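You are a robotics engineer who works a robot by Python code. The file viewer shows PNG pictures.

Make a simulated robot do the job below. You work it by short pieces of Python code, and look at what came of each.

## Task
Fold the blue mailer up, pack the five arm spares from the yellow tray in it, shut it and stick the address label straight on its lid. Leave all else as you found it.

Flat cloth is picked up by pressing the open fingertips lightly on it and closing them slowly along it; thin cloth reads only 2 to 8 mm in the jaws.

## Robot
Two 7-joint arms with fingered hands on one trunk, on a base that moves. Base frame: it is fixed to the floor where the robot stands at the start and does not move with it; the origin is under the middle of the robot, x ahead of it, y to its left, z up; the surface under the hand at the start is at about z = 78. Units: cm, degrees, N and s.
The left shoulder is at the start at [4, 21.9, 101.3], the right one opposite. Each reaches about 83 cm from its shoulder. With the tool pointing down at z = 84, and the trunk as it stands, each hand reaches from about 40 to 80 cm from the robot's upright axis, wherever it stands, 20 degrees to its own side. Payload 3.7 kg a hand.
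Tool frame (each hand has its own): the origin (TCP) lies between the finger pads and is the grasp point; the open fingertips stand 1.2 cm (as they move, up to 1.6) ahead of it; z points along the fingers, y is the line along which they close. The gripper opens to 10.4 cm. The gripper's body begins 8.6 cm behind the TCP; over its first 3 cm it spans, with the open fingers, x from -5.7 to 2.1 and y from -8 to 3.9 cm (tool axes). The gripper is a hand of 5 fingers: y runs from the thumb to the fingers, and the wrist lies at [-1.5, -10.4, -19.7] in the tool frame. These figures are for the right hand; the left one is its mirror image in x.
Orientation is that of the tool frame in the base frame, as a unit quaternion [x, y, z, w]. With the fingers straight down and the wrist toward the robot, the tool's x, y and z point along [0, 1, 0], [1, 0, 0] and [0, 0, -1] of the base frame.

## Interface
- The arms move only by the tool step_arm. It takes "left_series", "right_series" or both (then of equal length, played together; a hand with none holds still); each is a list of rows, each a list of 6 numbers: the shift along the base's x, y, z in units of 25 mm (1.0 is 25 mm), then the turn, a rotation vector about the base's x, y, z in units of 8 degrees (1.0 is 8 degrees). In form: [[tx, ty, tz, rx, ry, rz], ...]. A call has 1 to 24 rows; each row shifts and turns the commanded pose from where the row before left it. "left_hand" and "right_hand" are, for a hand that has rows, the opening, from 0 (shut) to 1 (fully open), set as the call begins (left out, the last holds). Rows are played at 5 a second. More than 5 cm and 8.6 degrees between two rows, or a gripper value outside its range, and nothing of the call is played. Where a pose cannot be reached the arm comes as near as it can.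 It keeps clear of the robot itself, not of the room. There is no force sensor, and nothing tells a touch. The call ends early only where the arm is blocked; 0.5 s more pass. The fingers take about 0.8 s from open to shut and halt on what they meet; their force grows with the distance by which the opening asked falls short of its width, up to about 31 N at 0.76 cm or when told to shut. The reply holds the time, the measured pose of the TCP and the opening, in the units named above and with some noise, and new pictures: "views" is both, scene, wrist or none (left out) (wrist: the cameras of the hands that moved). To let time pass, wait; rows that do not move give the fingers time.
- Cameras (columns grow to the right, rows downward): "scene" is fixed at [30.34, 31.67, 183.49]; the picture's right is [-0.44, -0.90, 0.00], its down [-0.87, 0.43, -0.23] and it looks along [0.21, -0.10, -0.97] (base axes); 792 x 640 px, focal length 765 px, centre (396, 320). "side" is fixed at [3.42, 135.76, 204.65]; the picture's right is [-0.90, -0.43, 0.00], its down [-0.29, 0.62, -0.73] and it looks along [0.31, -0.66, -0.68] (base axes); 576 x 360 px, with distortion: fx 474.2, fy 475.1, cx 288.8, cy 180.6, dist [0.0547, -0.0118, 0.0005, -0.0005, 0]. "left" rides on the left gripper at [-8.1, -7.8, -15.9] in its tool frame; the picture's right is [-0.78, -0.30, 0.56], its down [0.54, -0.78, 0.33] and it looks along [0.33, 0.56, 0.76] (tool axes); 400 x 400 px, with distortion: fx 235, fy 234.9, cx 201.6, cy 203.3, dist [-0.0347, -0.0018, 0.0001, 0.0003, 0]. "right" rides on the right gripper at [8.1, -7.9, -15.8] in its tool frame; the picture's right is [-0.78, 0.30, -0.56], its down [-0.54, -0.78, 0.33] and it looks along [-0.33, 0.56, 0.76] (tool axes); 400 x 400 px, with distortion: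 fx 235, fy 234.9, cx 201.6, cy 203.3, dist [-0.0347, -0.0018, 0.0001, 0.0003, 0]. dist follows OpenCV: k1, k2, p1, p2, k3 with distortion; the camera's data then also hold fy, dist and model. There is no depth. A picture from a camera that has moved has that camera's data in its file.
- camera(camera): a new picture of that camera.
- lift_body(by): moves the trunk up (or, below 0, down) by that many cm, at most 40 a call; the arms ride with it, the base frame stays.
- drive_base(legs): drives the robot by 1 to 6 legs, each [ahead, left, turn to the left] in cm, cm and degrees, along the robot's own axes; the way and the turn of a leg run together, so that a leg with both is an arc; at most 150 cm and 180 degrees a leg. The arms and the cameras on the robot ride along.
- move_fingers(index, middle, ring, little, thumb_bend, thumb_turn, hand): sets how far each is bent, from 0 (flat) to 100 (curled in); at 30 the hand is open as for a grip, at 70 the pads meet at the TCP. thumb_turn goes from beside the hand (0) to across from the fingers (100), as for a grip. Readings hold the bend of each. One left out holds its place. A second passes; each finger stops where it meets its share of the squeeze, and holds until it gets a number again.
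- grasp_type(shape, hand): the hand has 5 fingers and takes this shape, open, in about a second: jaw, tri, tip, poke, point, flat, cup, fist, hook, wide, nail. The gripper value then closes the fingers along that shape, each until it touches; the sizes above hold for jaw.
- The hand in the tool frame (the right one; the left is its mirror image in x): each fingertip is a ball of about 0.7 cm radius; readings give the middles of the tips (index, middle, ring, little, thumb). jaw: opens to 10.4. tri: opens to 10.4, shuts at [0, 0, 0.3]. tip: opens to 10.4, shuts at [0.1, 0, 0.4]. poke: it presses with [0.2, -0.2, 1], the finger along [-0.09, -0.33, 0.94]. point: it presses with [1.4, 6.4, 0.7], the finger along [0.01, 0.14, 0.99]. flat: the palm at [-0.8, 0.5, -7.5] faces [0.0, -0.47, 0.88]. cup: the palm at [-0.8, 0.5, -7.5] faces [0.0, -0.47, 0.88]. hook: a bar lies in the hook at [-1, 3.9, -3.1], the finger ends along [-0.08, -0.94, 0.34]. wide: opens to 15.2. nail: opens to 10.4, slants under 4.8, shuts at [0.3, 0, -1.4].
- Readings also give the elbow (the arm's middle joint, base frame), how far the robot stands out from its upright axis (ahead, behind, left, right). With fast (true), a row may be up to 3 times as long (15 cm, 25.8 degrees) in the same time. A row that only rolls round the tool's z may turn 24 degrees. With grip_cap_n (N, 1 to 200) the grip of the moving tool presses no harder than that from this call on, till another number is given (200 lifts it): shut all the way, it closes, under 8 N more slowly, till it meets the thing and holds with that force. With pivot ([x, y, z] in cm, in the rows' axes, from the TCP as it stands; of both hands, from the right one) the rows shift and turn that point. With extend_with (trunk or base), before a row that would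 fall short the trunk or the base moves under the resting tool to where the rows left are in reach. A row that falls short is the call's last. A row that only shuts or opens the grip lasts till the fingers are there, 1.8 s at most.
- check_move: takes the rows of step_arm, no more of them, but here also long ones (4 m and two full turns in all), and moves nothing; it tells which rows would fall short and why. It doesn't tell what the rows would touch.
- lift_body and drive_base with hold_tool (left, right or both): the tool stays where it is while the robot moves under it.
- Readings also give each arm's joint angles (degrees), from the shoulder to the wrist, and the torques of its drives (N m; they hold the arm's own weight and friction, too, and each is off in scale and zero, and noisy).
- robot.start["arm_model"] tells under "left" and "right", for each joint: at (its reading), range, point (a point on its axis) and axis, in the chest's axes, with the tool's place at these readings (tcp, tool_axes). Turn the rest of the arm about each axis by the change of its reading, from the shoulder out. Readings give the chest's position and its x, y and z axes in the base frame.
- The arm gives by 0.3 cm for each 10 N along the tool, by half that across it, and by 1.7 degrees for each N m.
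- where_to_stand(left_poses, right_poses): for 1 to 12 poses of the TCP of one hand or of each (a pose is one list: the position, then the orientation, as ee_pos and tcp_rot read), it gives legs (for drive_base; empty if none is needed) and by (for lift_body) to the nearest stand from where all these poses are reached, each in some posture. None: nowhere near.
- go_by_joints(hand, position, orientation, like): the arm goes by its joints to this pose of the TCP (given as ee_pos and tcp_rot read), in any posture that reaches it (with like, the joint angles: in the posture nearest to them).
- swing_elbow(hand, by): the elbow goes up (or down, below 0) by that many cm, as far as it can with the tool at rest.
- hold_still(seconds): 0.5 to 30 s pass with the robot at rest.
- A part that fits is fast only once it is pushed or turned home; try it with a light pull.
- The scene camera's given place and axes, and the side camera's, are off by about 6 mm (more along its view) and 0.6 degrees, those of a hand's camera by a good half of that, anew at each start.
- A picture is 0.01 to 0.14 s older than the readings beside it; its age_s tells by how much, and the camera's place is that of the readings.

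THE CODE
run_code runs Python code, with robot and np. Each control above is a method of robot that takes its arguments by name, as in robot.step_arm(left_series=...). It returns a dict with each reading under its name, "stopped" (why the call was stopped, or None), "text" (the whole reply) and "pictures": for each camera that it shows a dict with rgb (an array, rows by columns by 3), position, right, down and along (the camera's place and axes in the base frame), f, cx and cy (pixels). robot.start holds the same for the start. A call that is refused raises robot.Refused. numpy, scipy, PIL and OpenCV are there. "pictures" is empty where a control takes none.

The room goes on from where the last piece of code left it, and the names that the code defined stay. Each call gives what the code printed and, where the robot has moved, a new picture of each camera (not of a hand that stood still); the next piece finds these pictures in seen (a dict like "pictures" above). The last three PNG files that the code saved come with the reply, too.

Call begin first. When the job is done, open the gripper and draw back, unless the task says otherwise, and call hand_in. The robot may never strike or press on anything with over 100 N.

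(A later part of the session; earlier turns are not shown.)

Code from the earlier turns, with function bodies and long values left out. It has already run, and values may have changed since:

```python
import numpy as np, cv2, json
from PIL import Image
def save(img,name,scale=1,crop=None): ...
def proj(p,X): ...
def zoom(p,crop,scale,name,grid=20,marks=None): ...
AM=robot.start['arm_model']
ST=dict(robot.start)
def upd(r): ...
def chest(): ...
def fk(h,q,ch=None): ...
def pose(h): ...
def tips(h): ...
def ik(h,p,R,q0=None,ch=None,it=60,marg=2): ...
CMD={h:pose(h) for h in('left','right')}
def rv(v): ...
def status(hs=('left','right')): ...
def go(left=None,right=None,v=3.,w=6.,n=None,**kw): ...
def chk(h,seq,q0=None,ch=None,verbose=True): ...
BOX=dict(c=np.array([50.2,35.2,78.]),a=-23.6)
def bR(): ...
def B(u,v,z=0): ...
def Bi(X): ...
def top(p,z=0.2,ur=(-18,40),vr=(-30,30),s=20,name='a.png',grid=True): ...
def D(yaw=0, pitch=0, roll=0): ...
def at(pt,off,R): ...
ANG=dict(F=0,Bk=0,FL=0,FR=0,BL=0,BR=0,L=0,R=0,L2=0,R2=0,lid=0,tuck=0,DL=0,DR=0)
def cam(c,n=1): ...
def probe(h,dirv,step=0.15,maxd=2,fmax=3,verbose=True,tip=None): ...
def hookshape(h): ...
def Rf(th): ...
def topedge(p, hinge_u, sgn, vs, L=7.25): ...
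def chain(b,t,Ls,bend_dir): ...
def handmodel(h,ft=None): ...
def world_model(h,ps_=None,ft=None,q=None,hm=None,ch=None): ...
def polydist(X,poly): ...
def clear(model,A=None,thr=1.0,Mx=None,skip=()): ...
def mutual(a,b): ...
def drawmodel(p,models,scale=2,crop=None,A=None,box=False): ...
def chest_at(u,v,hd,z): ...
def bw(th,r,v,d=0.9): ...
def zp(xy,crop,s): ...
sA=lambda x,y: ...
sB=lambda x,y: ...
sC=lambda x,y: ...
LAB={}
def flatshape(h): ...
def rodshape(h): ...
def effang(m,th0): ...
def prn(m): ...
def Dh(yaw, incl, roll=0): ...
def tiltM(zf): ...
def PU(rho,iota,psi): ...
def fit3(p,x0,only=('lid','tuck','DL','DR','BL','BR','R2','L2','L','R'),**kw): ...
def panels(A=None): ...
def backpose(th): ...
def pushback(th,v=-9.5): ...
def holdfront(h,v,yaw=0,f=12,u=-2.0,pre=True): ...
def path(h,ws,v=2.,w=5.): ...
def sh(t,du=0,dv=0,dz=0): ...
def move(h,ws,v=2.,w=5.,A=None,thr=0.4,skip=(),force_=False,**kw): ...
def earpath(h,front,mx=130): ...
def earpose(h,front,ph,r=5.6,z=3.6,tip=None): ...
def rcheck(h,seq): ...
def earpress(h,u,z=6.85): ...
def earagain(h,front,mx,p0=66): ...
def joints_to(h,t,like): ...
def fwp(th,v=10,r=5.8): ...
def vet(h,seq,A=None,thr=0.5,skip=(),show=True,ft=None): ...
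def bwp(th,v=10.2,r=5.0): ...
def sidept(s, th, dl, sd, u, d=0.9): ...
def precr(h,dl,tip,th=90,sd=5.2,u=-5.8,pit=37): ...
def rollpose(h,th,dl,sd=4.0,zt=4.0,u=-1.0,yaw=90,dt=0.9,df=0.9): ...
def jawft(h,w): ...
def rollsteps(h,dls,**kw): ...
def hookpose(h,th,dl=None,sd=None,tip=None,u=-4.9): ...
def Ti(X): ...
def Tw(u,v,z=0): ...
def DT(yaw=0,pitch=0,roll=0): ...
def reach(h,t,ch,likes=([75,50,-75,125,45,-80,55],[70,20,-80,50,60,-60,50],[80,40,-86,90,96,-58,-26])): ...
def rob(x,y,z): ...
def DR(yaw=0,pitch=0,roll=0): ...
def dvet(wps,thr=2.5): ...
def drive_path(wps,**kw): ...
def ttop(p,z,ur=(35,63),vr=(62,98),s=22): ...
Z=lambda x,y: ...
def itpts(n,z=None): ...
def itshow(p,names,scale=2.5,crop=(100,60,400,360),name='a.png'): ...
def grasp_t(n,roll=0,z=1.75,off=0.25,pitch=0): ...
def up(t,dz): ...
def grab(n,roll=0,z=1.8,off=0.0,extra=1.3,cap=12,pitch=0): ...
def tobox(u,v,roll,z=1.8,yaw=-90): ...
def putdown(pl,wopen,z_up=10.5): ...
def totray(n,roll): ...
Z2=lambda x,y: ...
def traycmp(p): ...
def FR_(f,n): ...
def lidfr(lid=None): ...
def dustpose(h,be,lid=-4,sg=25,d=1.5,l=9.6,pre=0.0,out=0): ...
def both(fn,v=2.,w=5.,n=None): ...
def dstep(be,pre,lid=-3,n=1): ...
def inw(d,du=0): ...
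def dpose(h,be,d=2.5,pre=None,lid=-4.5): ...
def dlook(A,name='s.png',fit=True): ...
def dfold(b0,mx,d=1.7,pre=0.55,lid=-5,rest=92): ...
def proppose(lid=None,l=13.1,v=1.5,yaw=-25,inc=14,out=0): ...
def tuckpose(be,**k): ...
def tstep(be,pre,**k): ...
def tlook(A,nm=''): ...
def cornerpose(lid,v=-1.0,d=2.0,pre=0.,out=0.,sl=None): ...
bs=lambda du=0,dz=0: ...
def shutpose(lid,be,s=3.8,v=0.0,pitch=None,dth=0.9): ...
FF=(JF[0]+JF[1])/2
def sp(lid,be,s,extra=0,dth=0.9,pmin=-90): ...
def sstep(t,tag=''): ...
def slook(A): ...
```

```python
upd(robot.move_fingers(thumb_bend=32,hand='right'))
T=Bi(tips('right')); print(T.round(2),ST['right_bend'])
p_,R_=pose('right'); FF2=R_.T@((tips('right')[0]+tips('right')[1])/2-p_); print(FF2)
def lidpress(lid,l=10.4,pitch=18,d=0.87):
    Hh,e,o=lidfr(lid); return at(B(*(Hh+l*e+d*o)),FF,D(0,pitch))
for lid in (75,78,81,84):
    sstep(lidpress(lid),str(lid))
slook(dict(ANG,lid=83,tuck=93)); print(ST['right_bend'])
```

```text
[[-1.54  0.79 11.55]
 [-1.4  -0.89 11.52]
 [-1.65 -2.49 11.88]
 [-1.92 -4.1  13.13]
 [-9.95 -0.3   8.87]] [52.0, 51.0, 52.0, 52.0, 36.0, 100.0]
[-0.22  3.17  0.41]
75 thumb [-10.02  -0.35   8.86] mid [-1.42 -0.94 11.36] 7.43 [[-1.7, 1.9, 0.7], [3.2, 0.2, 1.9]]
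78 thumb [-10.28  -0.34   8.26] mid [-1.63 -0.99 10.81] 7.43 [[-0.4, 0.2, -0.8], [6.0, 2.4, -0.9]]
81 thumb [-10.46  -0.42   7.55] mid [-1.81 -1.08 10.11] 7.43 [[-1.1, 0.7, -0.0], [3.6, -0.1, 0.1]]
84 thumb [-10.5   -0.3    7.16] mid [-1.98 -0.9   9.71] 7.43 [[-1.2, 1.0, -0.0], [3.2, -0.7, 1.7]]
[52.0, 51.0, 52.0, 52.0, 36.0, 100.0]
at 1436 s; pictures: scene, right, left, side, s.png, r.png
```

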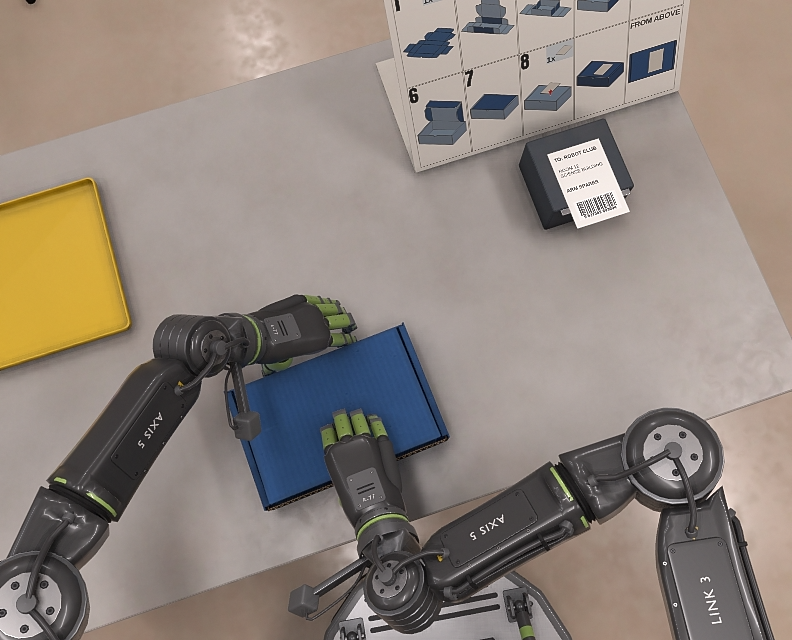

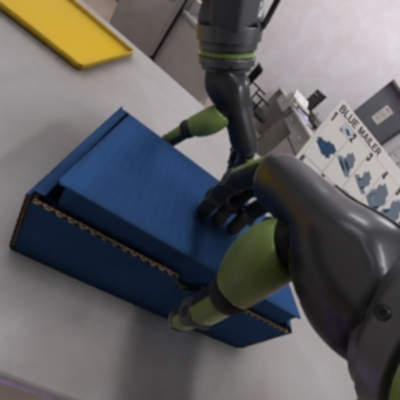

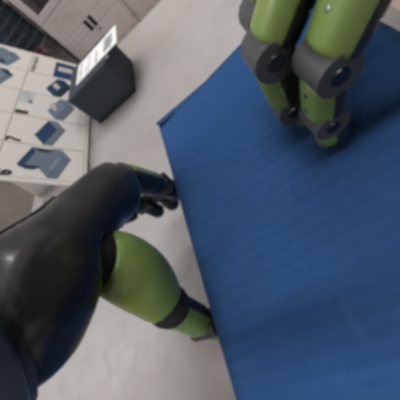

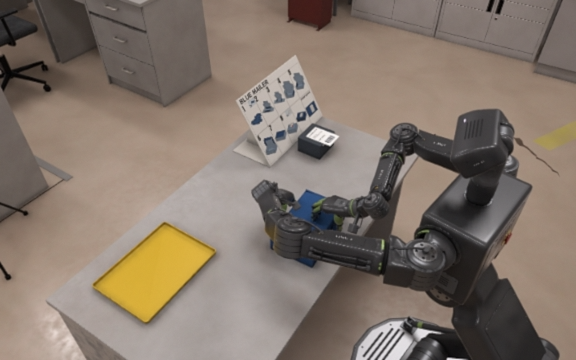

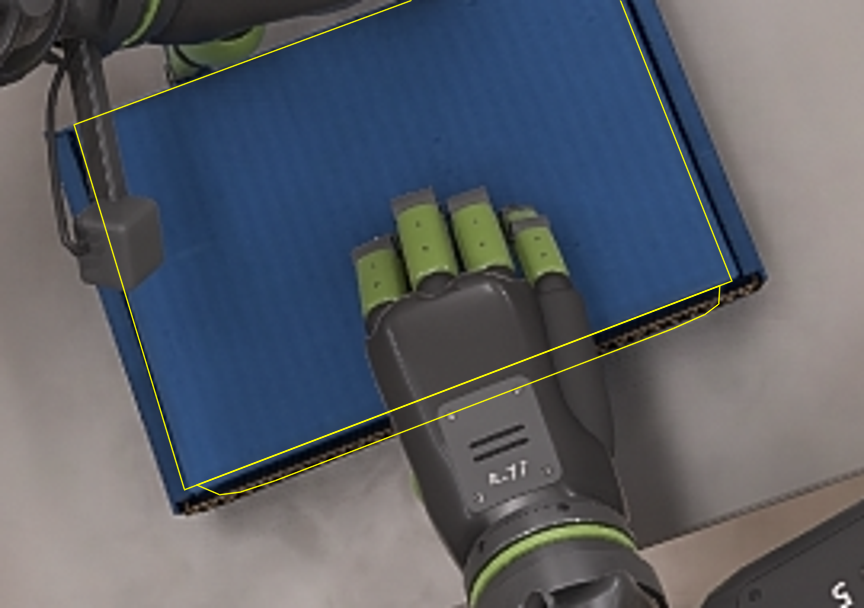

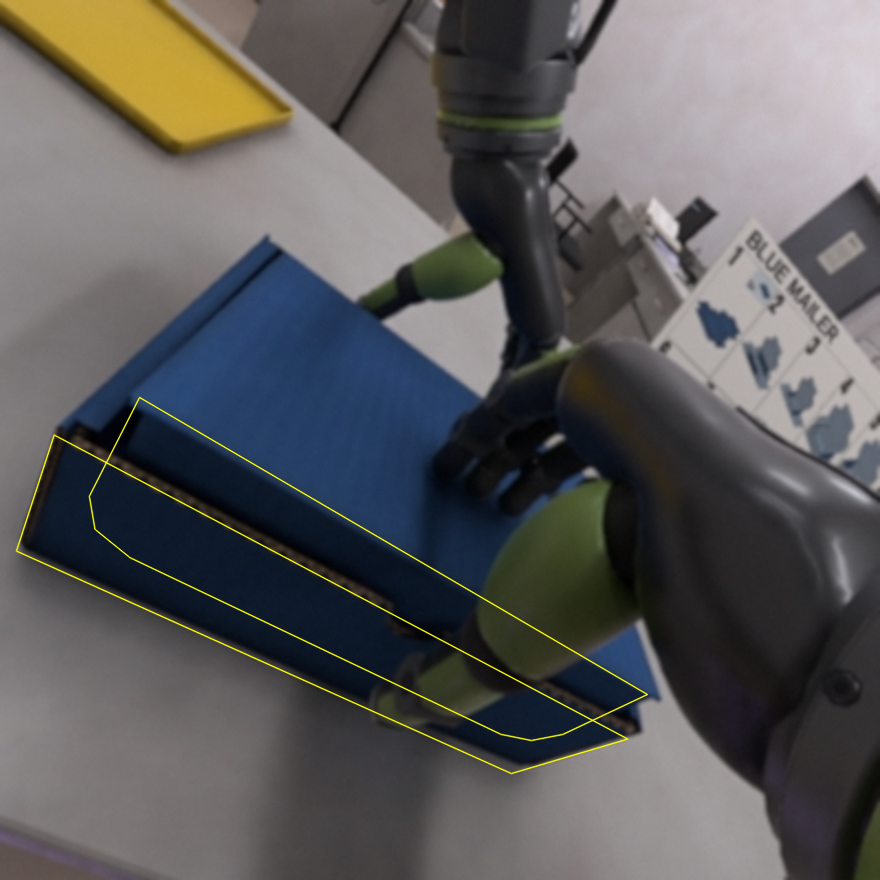

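```python
for lid in (86,88,89.5,91):
    sstep(lidpress(lid),str(lid)); print('  cmd z %.2f'%Bi(CMD['right'][0]+CMD['right'][1]@FF)[2])
slook(dict(ANG,lid=90,tuck=90)); print(ST['right_bend'])
```

```text
86 thumb [-10.58  -0.42   6.73] mid [-2.06 -1.    9.28] 7.43 [[-0.5, 0.2, -0.9], [3.9, 0.1, -0.4]]
  cmd z 9.17
88 thumb [-10.72  -0.39   6.32] mid [-2.   -0.95  8.85] 7.43 [[-0.7, 0.6, -0.3], [5.0, 2.3, -0.6]]
  cmd z 8.81
89.5 thumb [-10.61  -0.25   6.14] mid [-2.07 -0.86  8.63] 7.43 [[-0.8, 1.2, -0.1], [4.6, 0.8, 0.3]]
  cmd z 8.54
91 thumb [-10.65  -0.34   5.74] mid [-2.11 -0.95  8.23] 7.43 [[-0.6, 0.2, -0.6], [5.5, 0.7, -0.8]]
  cmd z 8.27
[52.0, 51.0, 52.0, 52.0, 36.0, 100.0]
at 1442 s; pictures: scene, right, side, s.png, r.png
```

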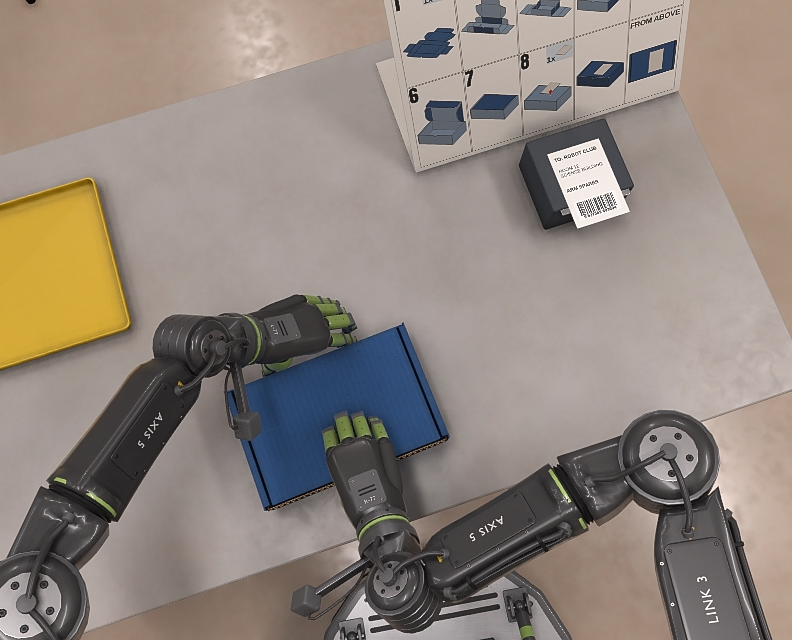

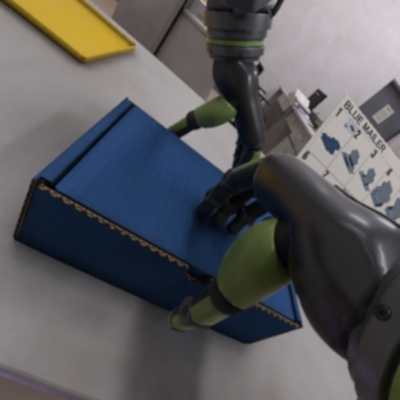

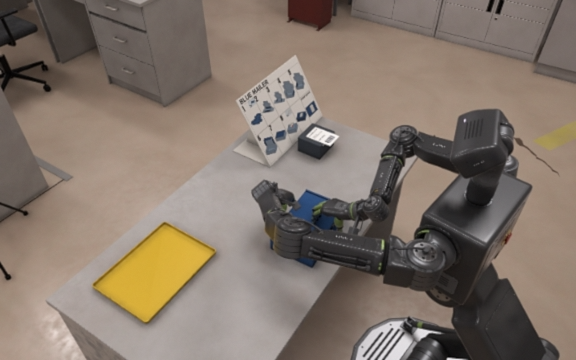

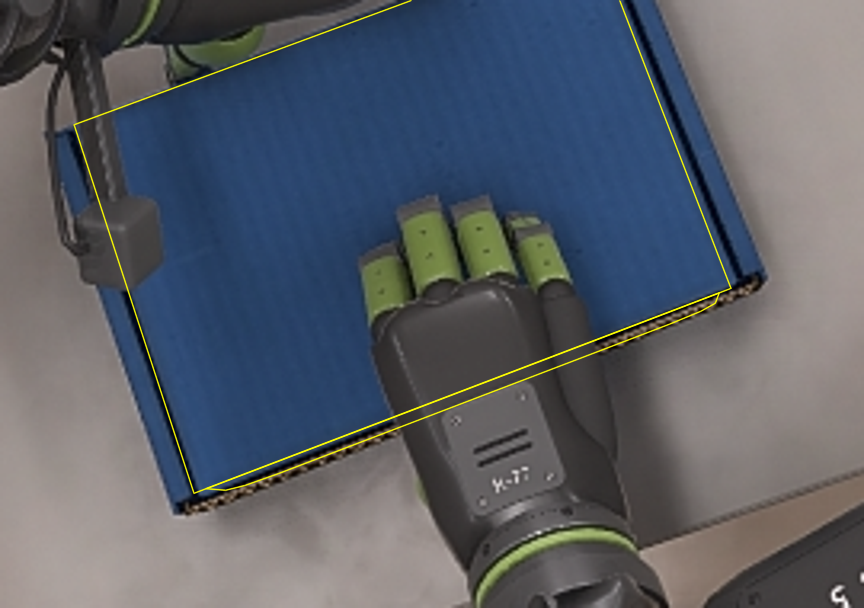

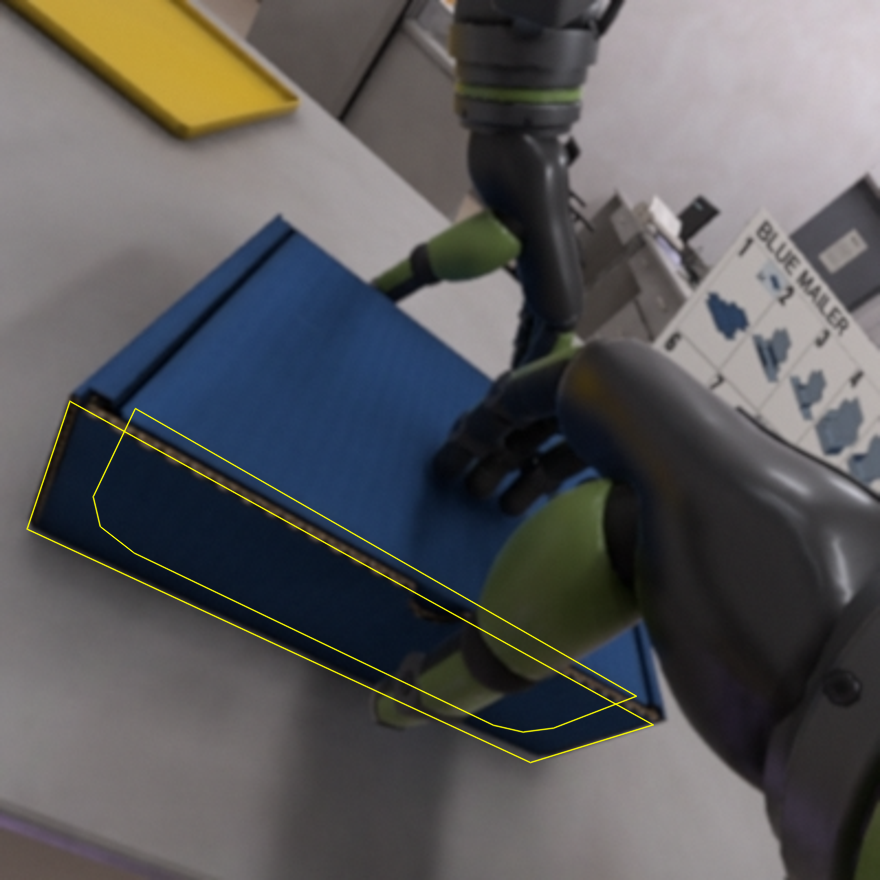

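```python
probe('right',[0,0,-1],0.15,0.45,5,tip=1)
upd(robot.hold_still(seconds=1.0))
pa=cam('right',1)
go(right=(CMD['right'][0]+[0,0,1.0],None),v=0.3)
go(right=(CMD['right'][0]+bR()@np.array([-1.5,0,3.0]),None),v=1)
print(Bi(tips('right')).round(2))
slook(dict(ANG,lid=90,tuck=90))
```

```text
0.15 [-2.1  -1.02  8.02] F [-0.4  -0.86  0.72] lag -0.06 [52.0, 51.0, 52.0, 52.0, 36.0, 100.0]
0.30 [-2.16 -0.86  8.05] F [-0.6  -1.27  1.79] lag 0.12 [52.0, 51.0, 52.0, 52.0, 36.0, 100.0]
0.45 [-2.17 -0.83  8.08] F [-0.99 -1.74  4.36] lag 0.23 [52.0, 51.0, 52.0, 52.0, 36.0, 100.0]
[[ -3.81   0.72  12.03]
 [ -3.86  -0.95  12.  ]
 [ -3.91  -2.56  12.37]
 [ -4.15  -4.17  13.62]
 [-12.19  -0.31   9.52]]
at 1452 s; pictures: scene, right, side, s.png, r.png
```

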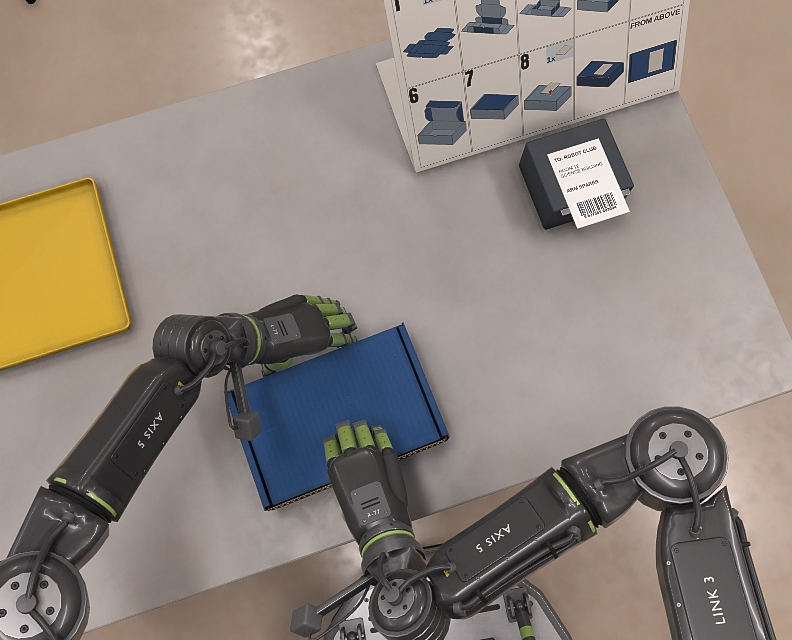

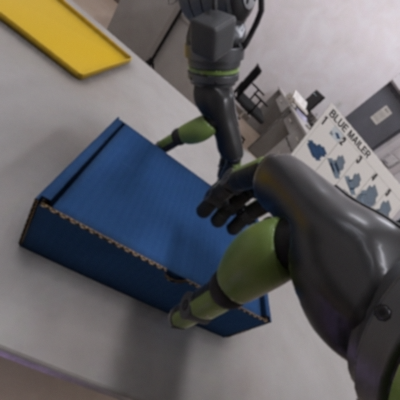

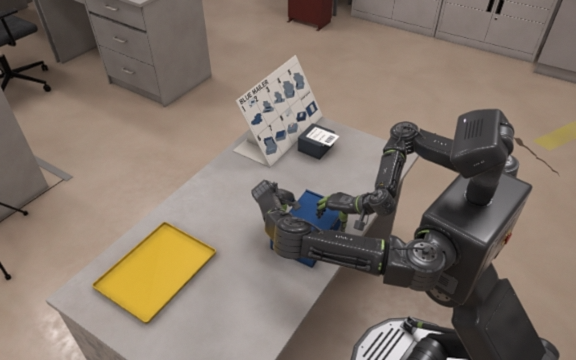

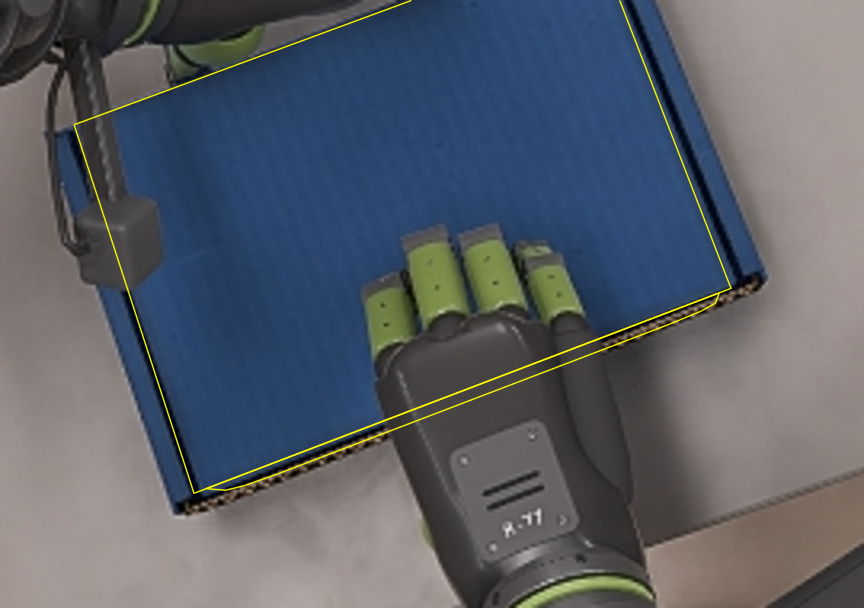

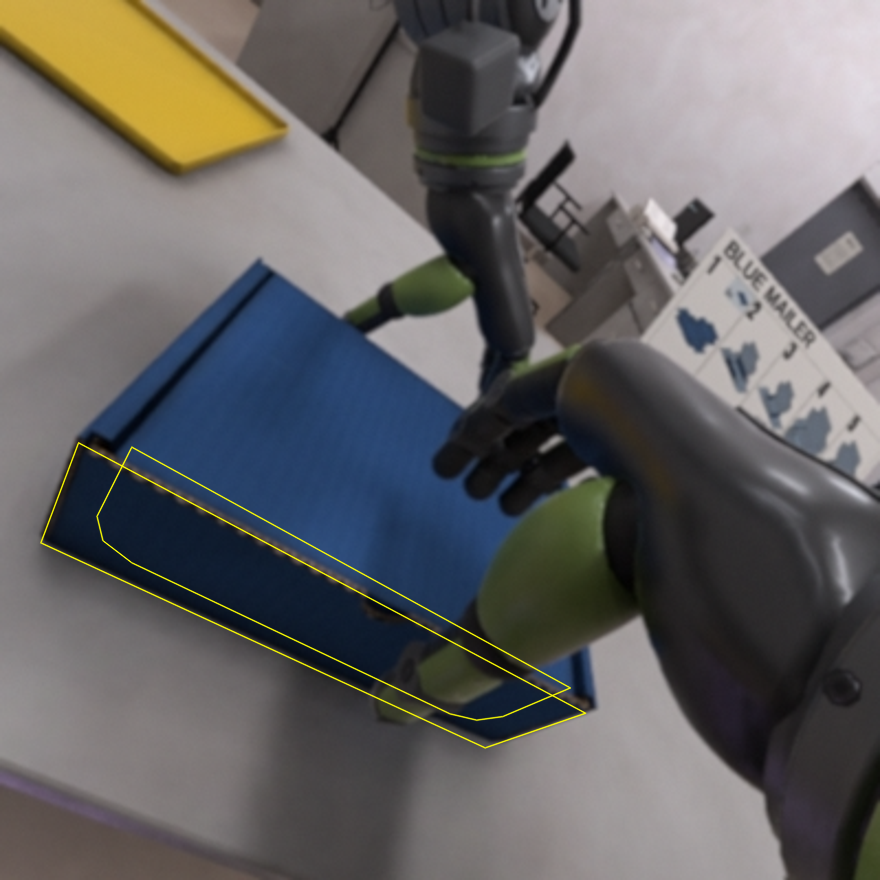

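```python
ANG.update(lid=92,tuck=88,DL=90,DR=90)
go(left=(CMD['left'][0]+bR()@np.array([2,0,0]),None),v=1)
go(left=(CMD['left'][0]+bR()@np.array([0,0,12]),None),right=(CMD['right'][0]+bR()@np.array([0,0,6]),None),v=2.5)
status()
wl=[(B(8,22,20),D(-70,0,0))]; wr=[(B(-2,-24,22),D(0,10,0))]
print(chk('left',path('left',wl,3,6))[1],chk('right',path('right',wr,3,6))[1])
```

```text
left p [55.11 34.09 94.73] err [-0.21  0.07 -0.07] 0.2deg w 9.51 q [ 102   28 -111   63  -43   58  124]
right p [37.09 35.27 95.4 ] err [0.24 0.02 0.15] 0.2deg w 7.28 q [  86    8  -91  122   32 -101   97]
left max err 0.00 q [ 116.   61. -118.   82.  -50.   60.  130.]
right max err 0.00 q [ 91.  52. -81. 120.  55. -74.  62.]
0.0009676027596147159 0.0008336041642763567
at 1457 s; pictures: scene, right, left, side
```

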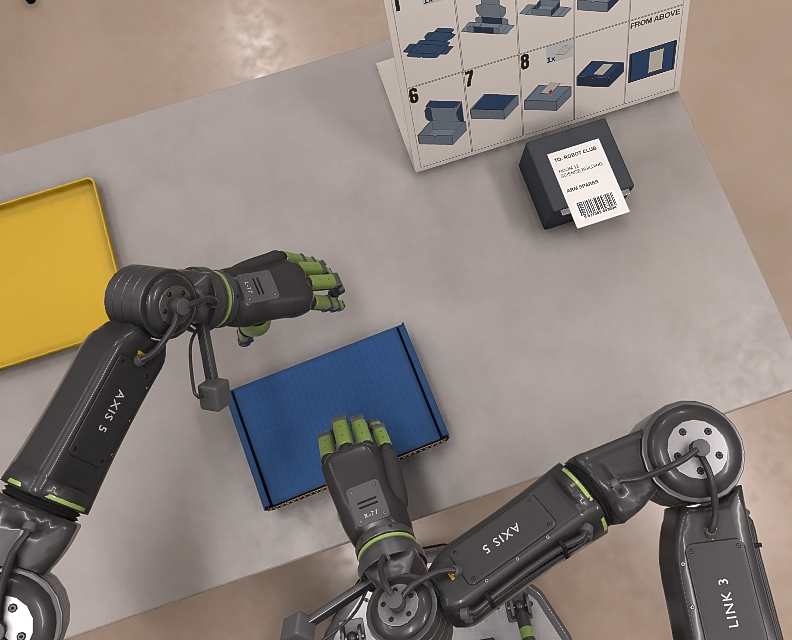

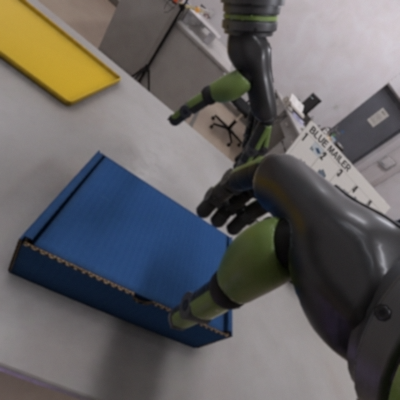

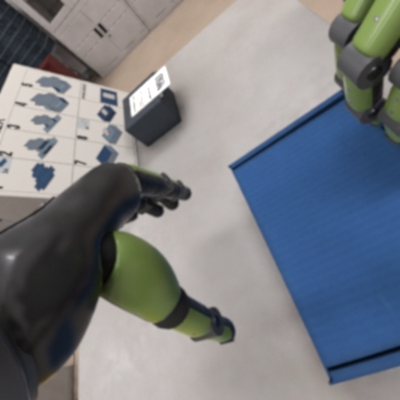

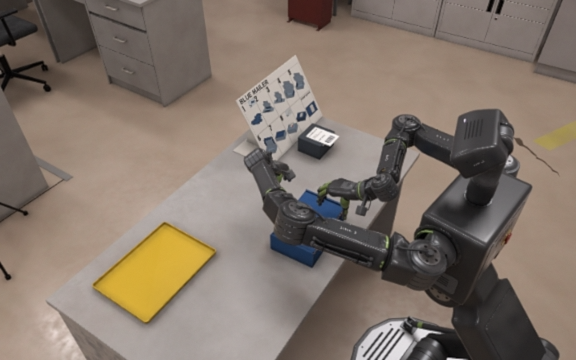

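```python
move('right',wr,3,6,rh=1.0)
move('left',[(B(2,24,28),D(-45,0,0))],3,6)
joints_to('left',(B(0,24,28),D(-15,0,0)),[75,50,-75,125,45,-80,55])
p=cam('scene',4)
save(np.array(Image.fromarray(p['rgb']).crop((500,0,700,130)).resize((1400,910),Image.BICUBIC)),'b.png')
top(p,7.5,(-12,12),(-16,16),30,'t.png')
print(rob() if callable(rob) else rob)
```

```text
vet right ik 0.00  {} other (11.3, 'index2', 'index1') printer 21.1
vet left ik 0.01  {} other (20.1, 'index2', 'index3') printer 35.6
like [ 89.  75. -60. 118.  81. -86.  36.] 0.00
left p [ 46.    58.49 106.05] err [ 0.02 -0.01  0.05] 0.1deg w 9.51 q [ 87  75 -58 118  81 -87  36]
None
Traceback (most recent call last):
  File "code185", line 7, in <module>
    print(rob() if callable(rob) else rob)
          ~~~^^
TypeError: rob() missing 3 required positional arguments: 'x', 'y', and 'z'
at 1471 s; pictures: scene, right, left, side, b.png, t.png
```

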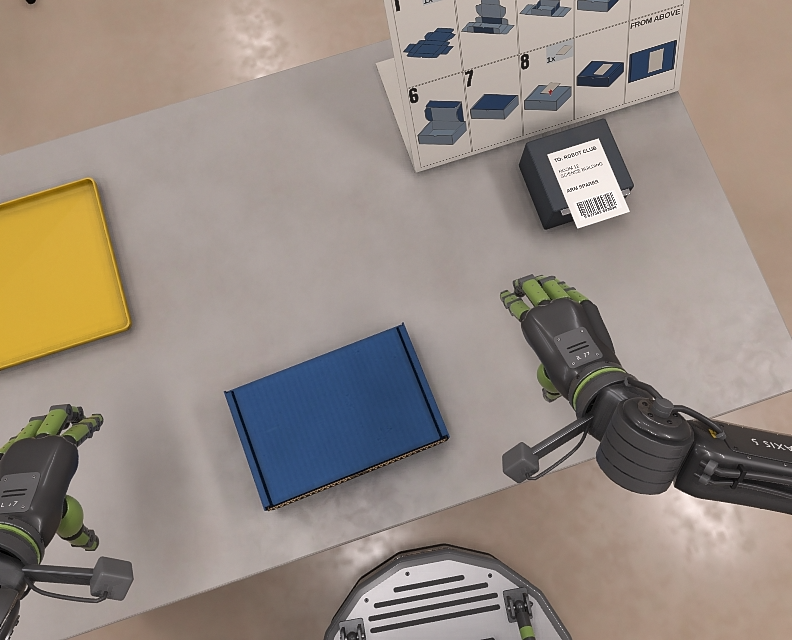

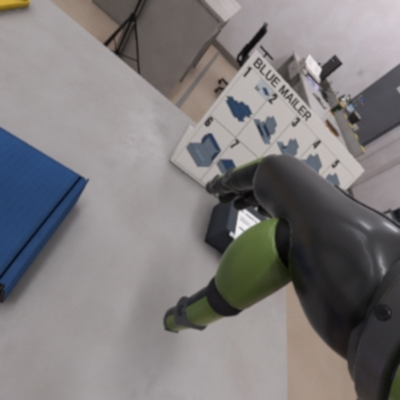

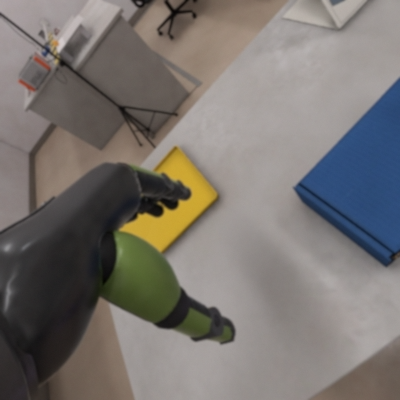

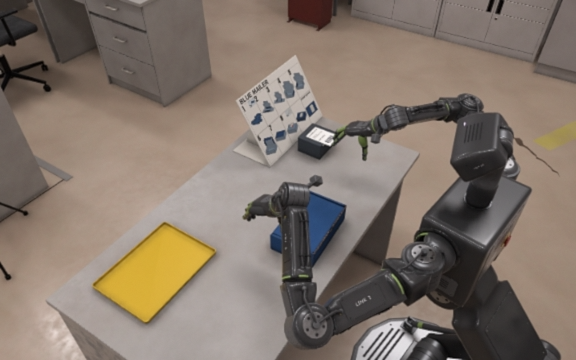

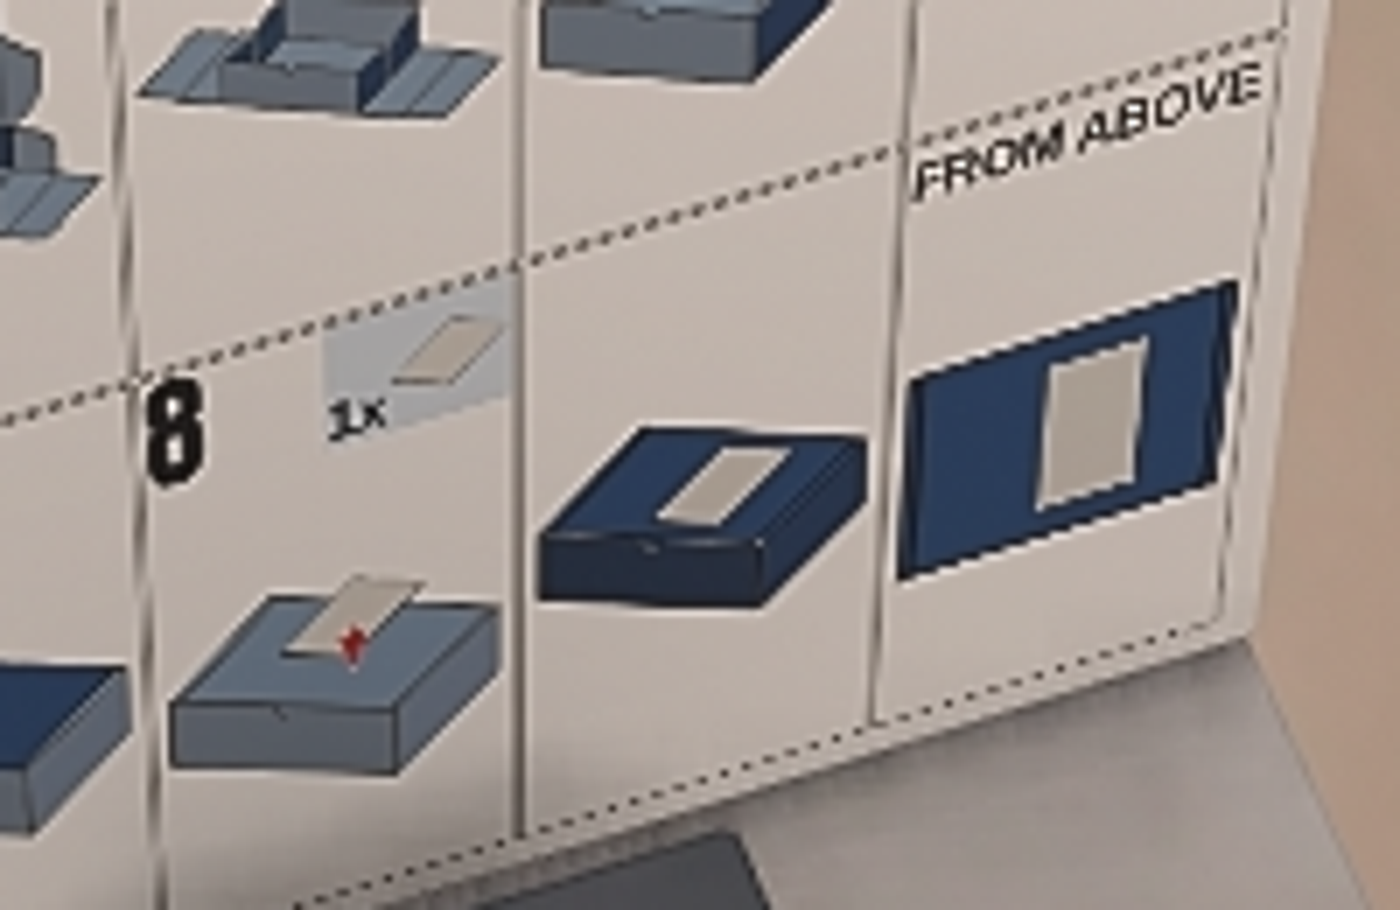

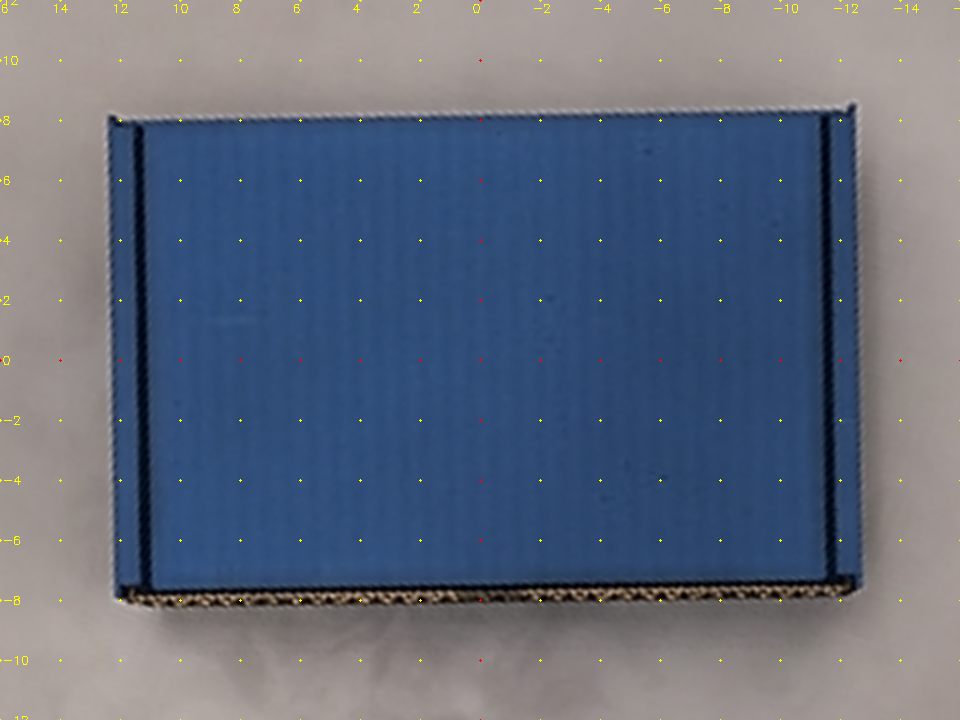

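```python
print(LAB); print(Ti(np.mean(list(LAB.values()) if isinstance(LAB,dict) else LAB,0)))
print(Ti(np.array([*ST['robot x, y, heading'][:2],0])),Ti(BOX['c']))
print([k for k in ST.keys()])
print(ST['chest position'] if 'chest position' in ST else '')
```

```text
{'TL': array([63.79, -6.94, 85.4 ]), 'TR': array([ 62.73, -14.64,  85.45]), 'BL': array([52.27, -5.34, 85.83]), 'BR': array([ 51.21, -12.78,  86.17]), 'pTL': array([66.55, -5.29, 85.23]), 'pTR': array([ 64.96, -16.96,  85.26]), 'pBR': array([ 54.35, -15.54,  85.26])}
[37.03 -3.08  7.52]
[-33.8   38.07 -78.  ] [15.41 40.11  0.  ]
['stopped', 'text', 't', 'left_ee_pos', 'left_tcp_rot', 'left_grip_width', 'left_shape', 'left_bend', 'left_fingertips', 'left_joint angles', 'left_joint torques', 'left_elbow', 'right_ee_pos', 'right_tcp_rot', 'right_grip_width', 'right_shape', 'right_bend', 'right_fingertips', 'right_joint angles', 'right_joint torques', 'right_elbow', 'trunk travel left (down, up)', 'robot x, y, heading', 'stands out', 'chest position', 'chest axes', 'pictures', 'arm_model', "left joints allow a turn about the tool's z of", "right joints allow a turn about the tool's z of", 'left hand out of reach, approached as far as the arm can', 'right hand out of reach, approached as far as the arm can']
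[-4.91, 39.22, 111.64]
at 1471 s; pictures: none, as the robot has not moved
```

```python
BOX['a']+=0.85; BOX['c']=BOX['c']+bR()@np.array([0.0,-0.15,0])
RU=np.array([[0,-1,0],[0,0,-1],[1,0,0]],float).T
def PU(hd,tilt=0,roll=0): return rv([0,0,hd])@rv([0,tilt,0])@rv([roll,0,0])@RU
print(np.linalg.det(RU),PU(0,20).round(2))
c0,Rc0=chest(); s0=np.array(ST['robot x, y, heading'])
def chest_at(x,y,hd,dz=0):
    Rz=rv([0,0,hd-s0[2]]); return (Rz@(c0-[s0[0],s0[1],0])+[x,y,dz],Rz@Rc0)
pick=(np.array([52.9,-9.2,85.9]),PU(-8.3,0)); place=(B(-4.3,-1.8,10.5),PU(BOX['a'],18))
rng=np.random.default_rng(0)
def sols(h,t,ch,n=30):
    lo,hi=np.array(AM[h]['range']).T; out=[]
    for i in range(n):
        q0=np.r_[rng.uniform([20,10,-110,50],[110,70,-10,130]),rng.uniform(lo[4:],hi[4:])]
        q,e=ik(h,*t,q0,ch,it=80,marg=6)
        if e<0.05: out.append(q)
    return np.array(out)
for tu,tv in ((-34,38),(-36,28),(-34,18),(-30,10)):
    X=Tw(tu,tv,0); ch=chest_at(X[0],X[1],-7.64)
    print('stand',tu,tv,X[:2].round(1))
    for nm,t in(('pick',pick),('place',place)):
        S=sols('right',t,ch,14)
        print(' ',nm); 
        for q in S[np.argsort(S[:,4])][::max(1,len(S)//4)] if len(S) else []: print('    ',q.round(),'elbow',fk('right',q,ch)[2][3].round())
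```

```text
1.0 [[ 0.   -0.34  0.94]
 [-1.    0.    0.  ]
 [ 0.   -0.94 -0.34]]
stand -34 38 [-5.5 39.1]
  pick
     [  91.   61. -121.   89. -155.   25.   82.] elbow [  9. -12. 111.]
     [  69.   64.  -90.   89. -147.   31.   61.] elbow [  7. -12. 106.]
     [  41.   58.  -49.   89. -143.   40.   39.] elbow [  5. -11.  99.]
     [  63.   63.  -81.   89.   34.  -32. -124.] elbow [  6. -12. 105.]
     [  54.   62.  -69.   89.   36.  -35. -130.] elbow [  6. -12. 103.]
     [  90.  -16.  119.   89.  152.   59. -106.] elbow [ 27.  20. 111.]
  place
     [  56.   13.  -73.  119. -154.  109.   79.] elbow [21.  8. 94.]
     [  15.  -17.  -37.  119.  -25. -109. -159.] elbow [ 6. 26. 83.]
     [  57.   13.  -74.  119.   27. -108. -100.] elbow [21.  8. 95.]
     [ 15. -17. -37. 119. 155. 109.  21.] elbow [ 6. 26. 83.]
     [ 15. -17. -37. 119. 155. 109.  21.] elbow [ 6. 26. 83.]
stand -36 28 [-8.8 29.4]
  pick
     [  94.   47. -125.   91. -158.   36.   96.] elbow [ 12. -18. 112.]
     [  65.   52.  -83.   91. -154.   44.   67.] elbow [  9. -19. 103.]
     [ 28.  -1.  13.  91.   5. -66. 166.] elbow [ 9.  5. 84.]
     [  86.   50. -113.   91.   24.  -38.  -94.] elbow [ 11. -18. 109.]
  place
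     [  65.   -3.  -81.   98. -150.  103.   85.] elbow [21.  7. 99.]
     [  94.   -5. -107.   98. -123.   80.  108.] elbow [ 24.   8. 114.]
     [ 111.  -13. -122.   98. -110.   63.  117.] elbow [ 22.  12. 122.]
     [  97.   -6. -109.   98.   59.  -78.  -71.] elbow [ 24.   8. 115.]
stand -34 18 [-8.2 19.3]
  pick
     [  92.   37. -122.   97. -158.   51.  102.] elbow [ 17. -24. 111.]
     [  92.   37. -122.   97. -158.   51.  102.] elbow [ 17. -24. 111.]
     [  92.   37. -122.   97. -158.   51.  102.] elbow [ 17. -24. 111.]
     [  57.   40.  -73.   97.   17.  -61. -111.] elbow [ 12. -25.  98.]
     [ 102.   29. -139.   97.   22.  -46.  -62.] elbow [ 19. -21. 116.]
  place
stand -30 10 [-5.3 10.8]
  pick
     [  88.   28. -117.  103. -158.   65.  106.] elbow [ 23. -29. 110.]
     [  88.   28. -117.  103. -158.   65.  106.] elbow [ 23. -29. 110.]
     [  30.   16.  -39.  103.   -4.  -76. -137.] elbow [ 12. -21.  86.]
     [  60.   32.  -81.  103.   12.  -73. -101.] elbow [ 18. -30.  98.]
     [ 68.  33. -92. 103.  15. -71. -93.] elbow [ 20. -30. 101.]
     [ 104.   16. -141.  103.   26.  -56.  -52.] elbow [ 25. -23. 118.]
  place
at 1471 s; pictures: none, as the robot has not moved
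```

```python
move('right',[(np.array([38,2,106.]),D(0,15,0))],3,6)
joints_to('right',(np.array([40,-3,101.]),PU(-8.3,15)),[63,63,-81,95,34,-45,-124])
move('right',[(np.array([45,-8,90.]),PU(-8.3,5))],2.5,5)
pr1=cam('right',3); zoom(pr1,(0,0,400,400),2.5,'r.png',marks=proj(pr1,np.array(list(LAB.values()))))
ps=cam('scene',4); zoom(ps,(510,110,660,240),7,'s.png',10,marks=proj(ps,np.array(list(LAB.values()))))
```

```text
vet right ik 0.00  {} other (31.9, 'camera', 'camera') printer 20.4
like [  84.   65.  -74.  117.   66.  -73. -135.] 0.00
right p [ 39.97  -3.   100.96] err [-0.03  0.   -0.04] 0.4deg w 9.68 q [  87   66  -76  116   68  -74 -135]
None
vet right ik 0.00  {} other (44.8, 'upper', 'upper') printer 6.3
at 1484 s; pictures: scene, right, side, r.png, s.png
```

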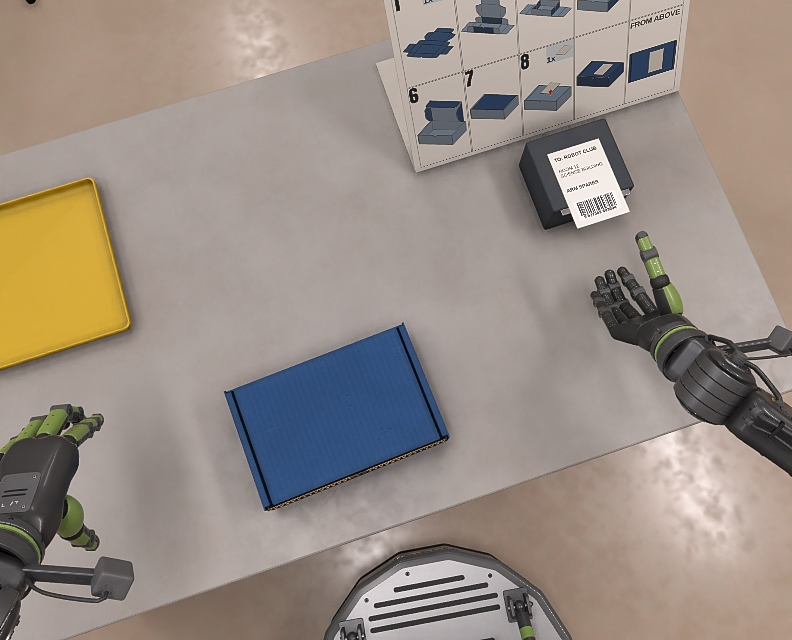

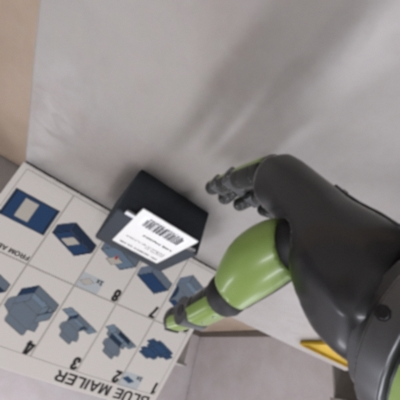

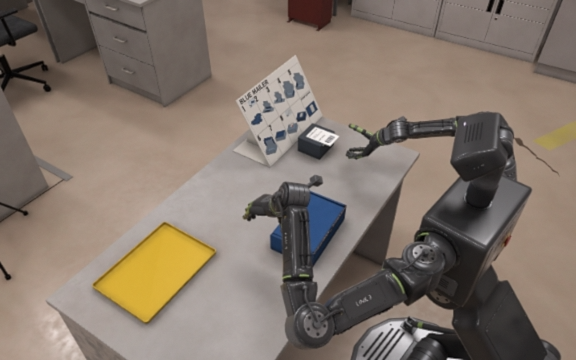

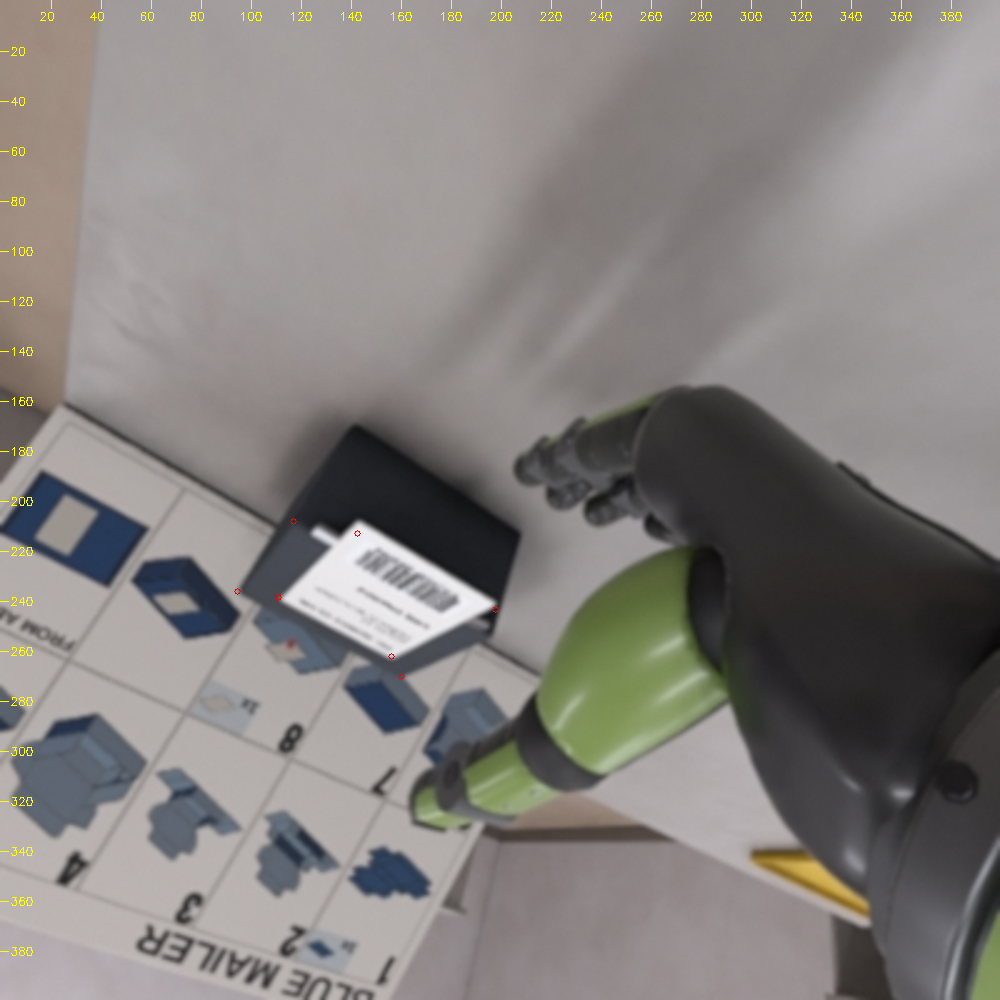

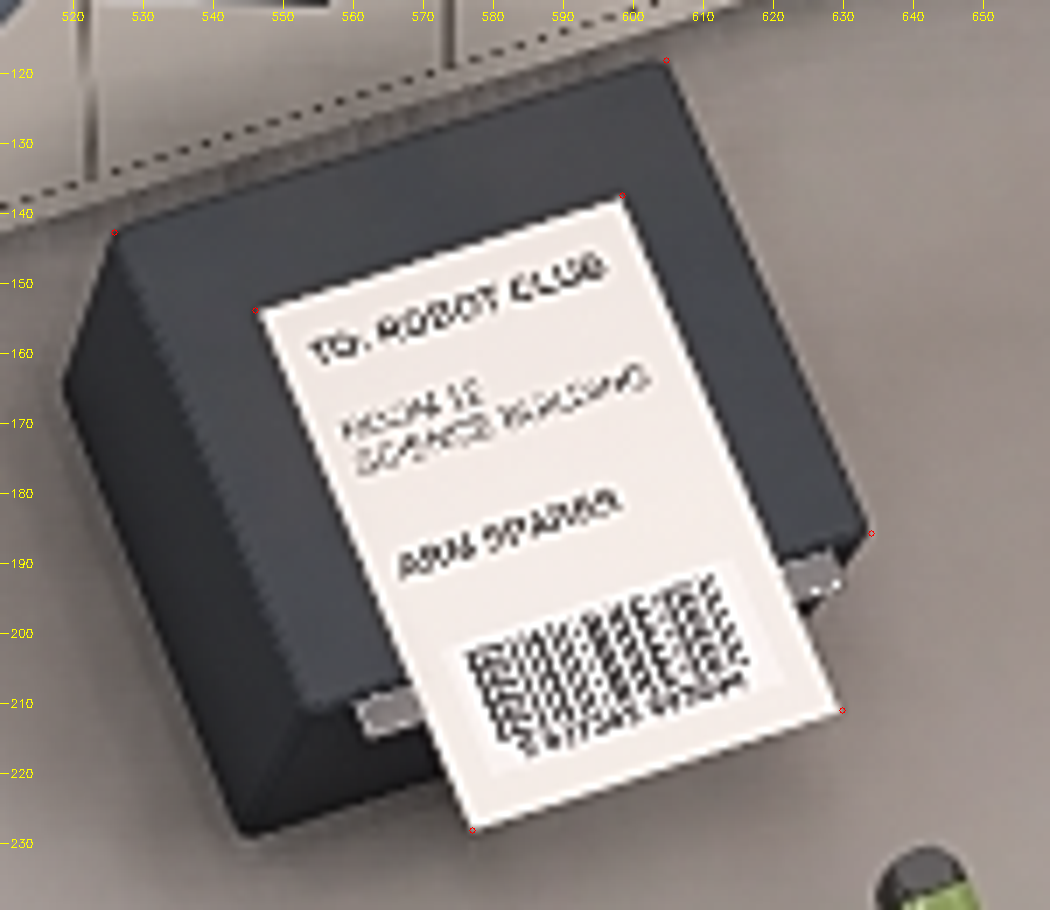

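```python
upd(robot.grasp_type(shape='tri',hand='right'))
move('right',[(np.array([45,-8,90.]),PU(-8.3,5))],2.5,5,rh=0.35); go(right=(None,None),n=4)
print(np.array(ST['right_fingertips']).round(2),ST['right_grip_width'],ST['right_bend'])
move('right',[(np.array([48,-8.5,85.6]),PU(-8.3,0))],2,5)
pr2=cam('right',4)
zoom(pr1,(80,160,220,280),7,'r1.png',10); zoom(pr2,(60,150,260,320),5,'r2.png',10)
```

```text
vet right ik 0.00  {} other (44.8, 'upper', 'upper') printer 6.2
[[ 0.84  2.52  0.41]
 [-0.9   2.51  0.39]
 [-2.53 -0.68 -5.46]
 [-3.72 -0.77 -6.22]
 [-0.03 -2.54  0.35]] 3.68 [56.0, 56.0, 95.0, 96.0, 55.0, 100.0]
vet right ik 0.00  {} other (44.5, 'upper', 'upper') printer 3.4
at 1492 s; pictures: scene, right, side, r1.png, r2.png
```

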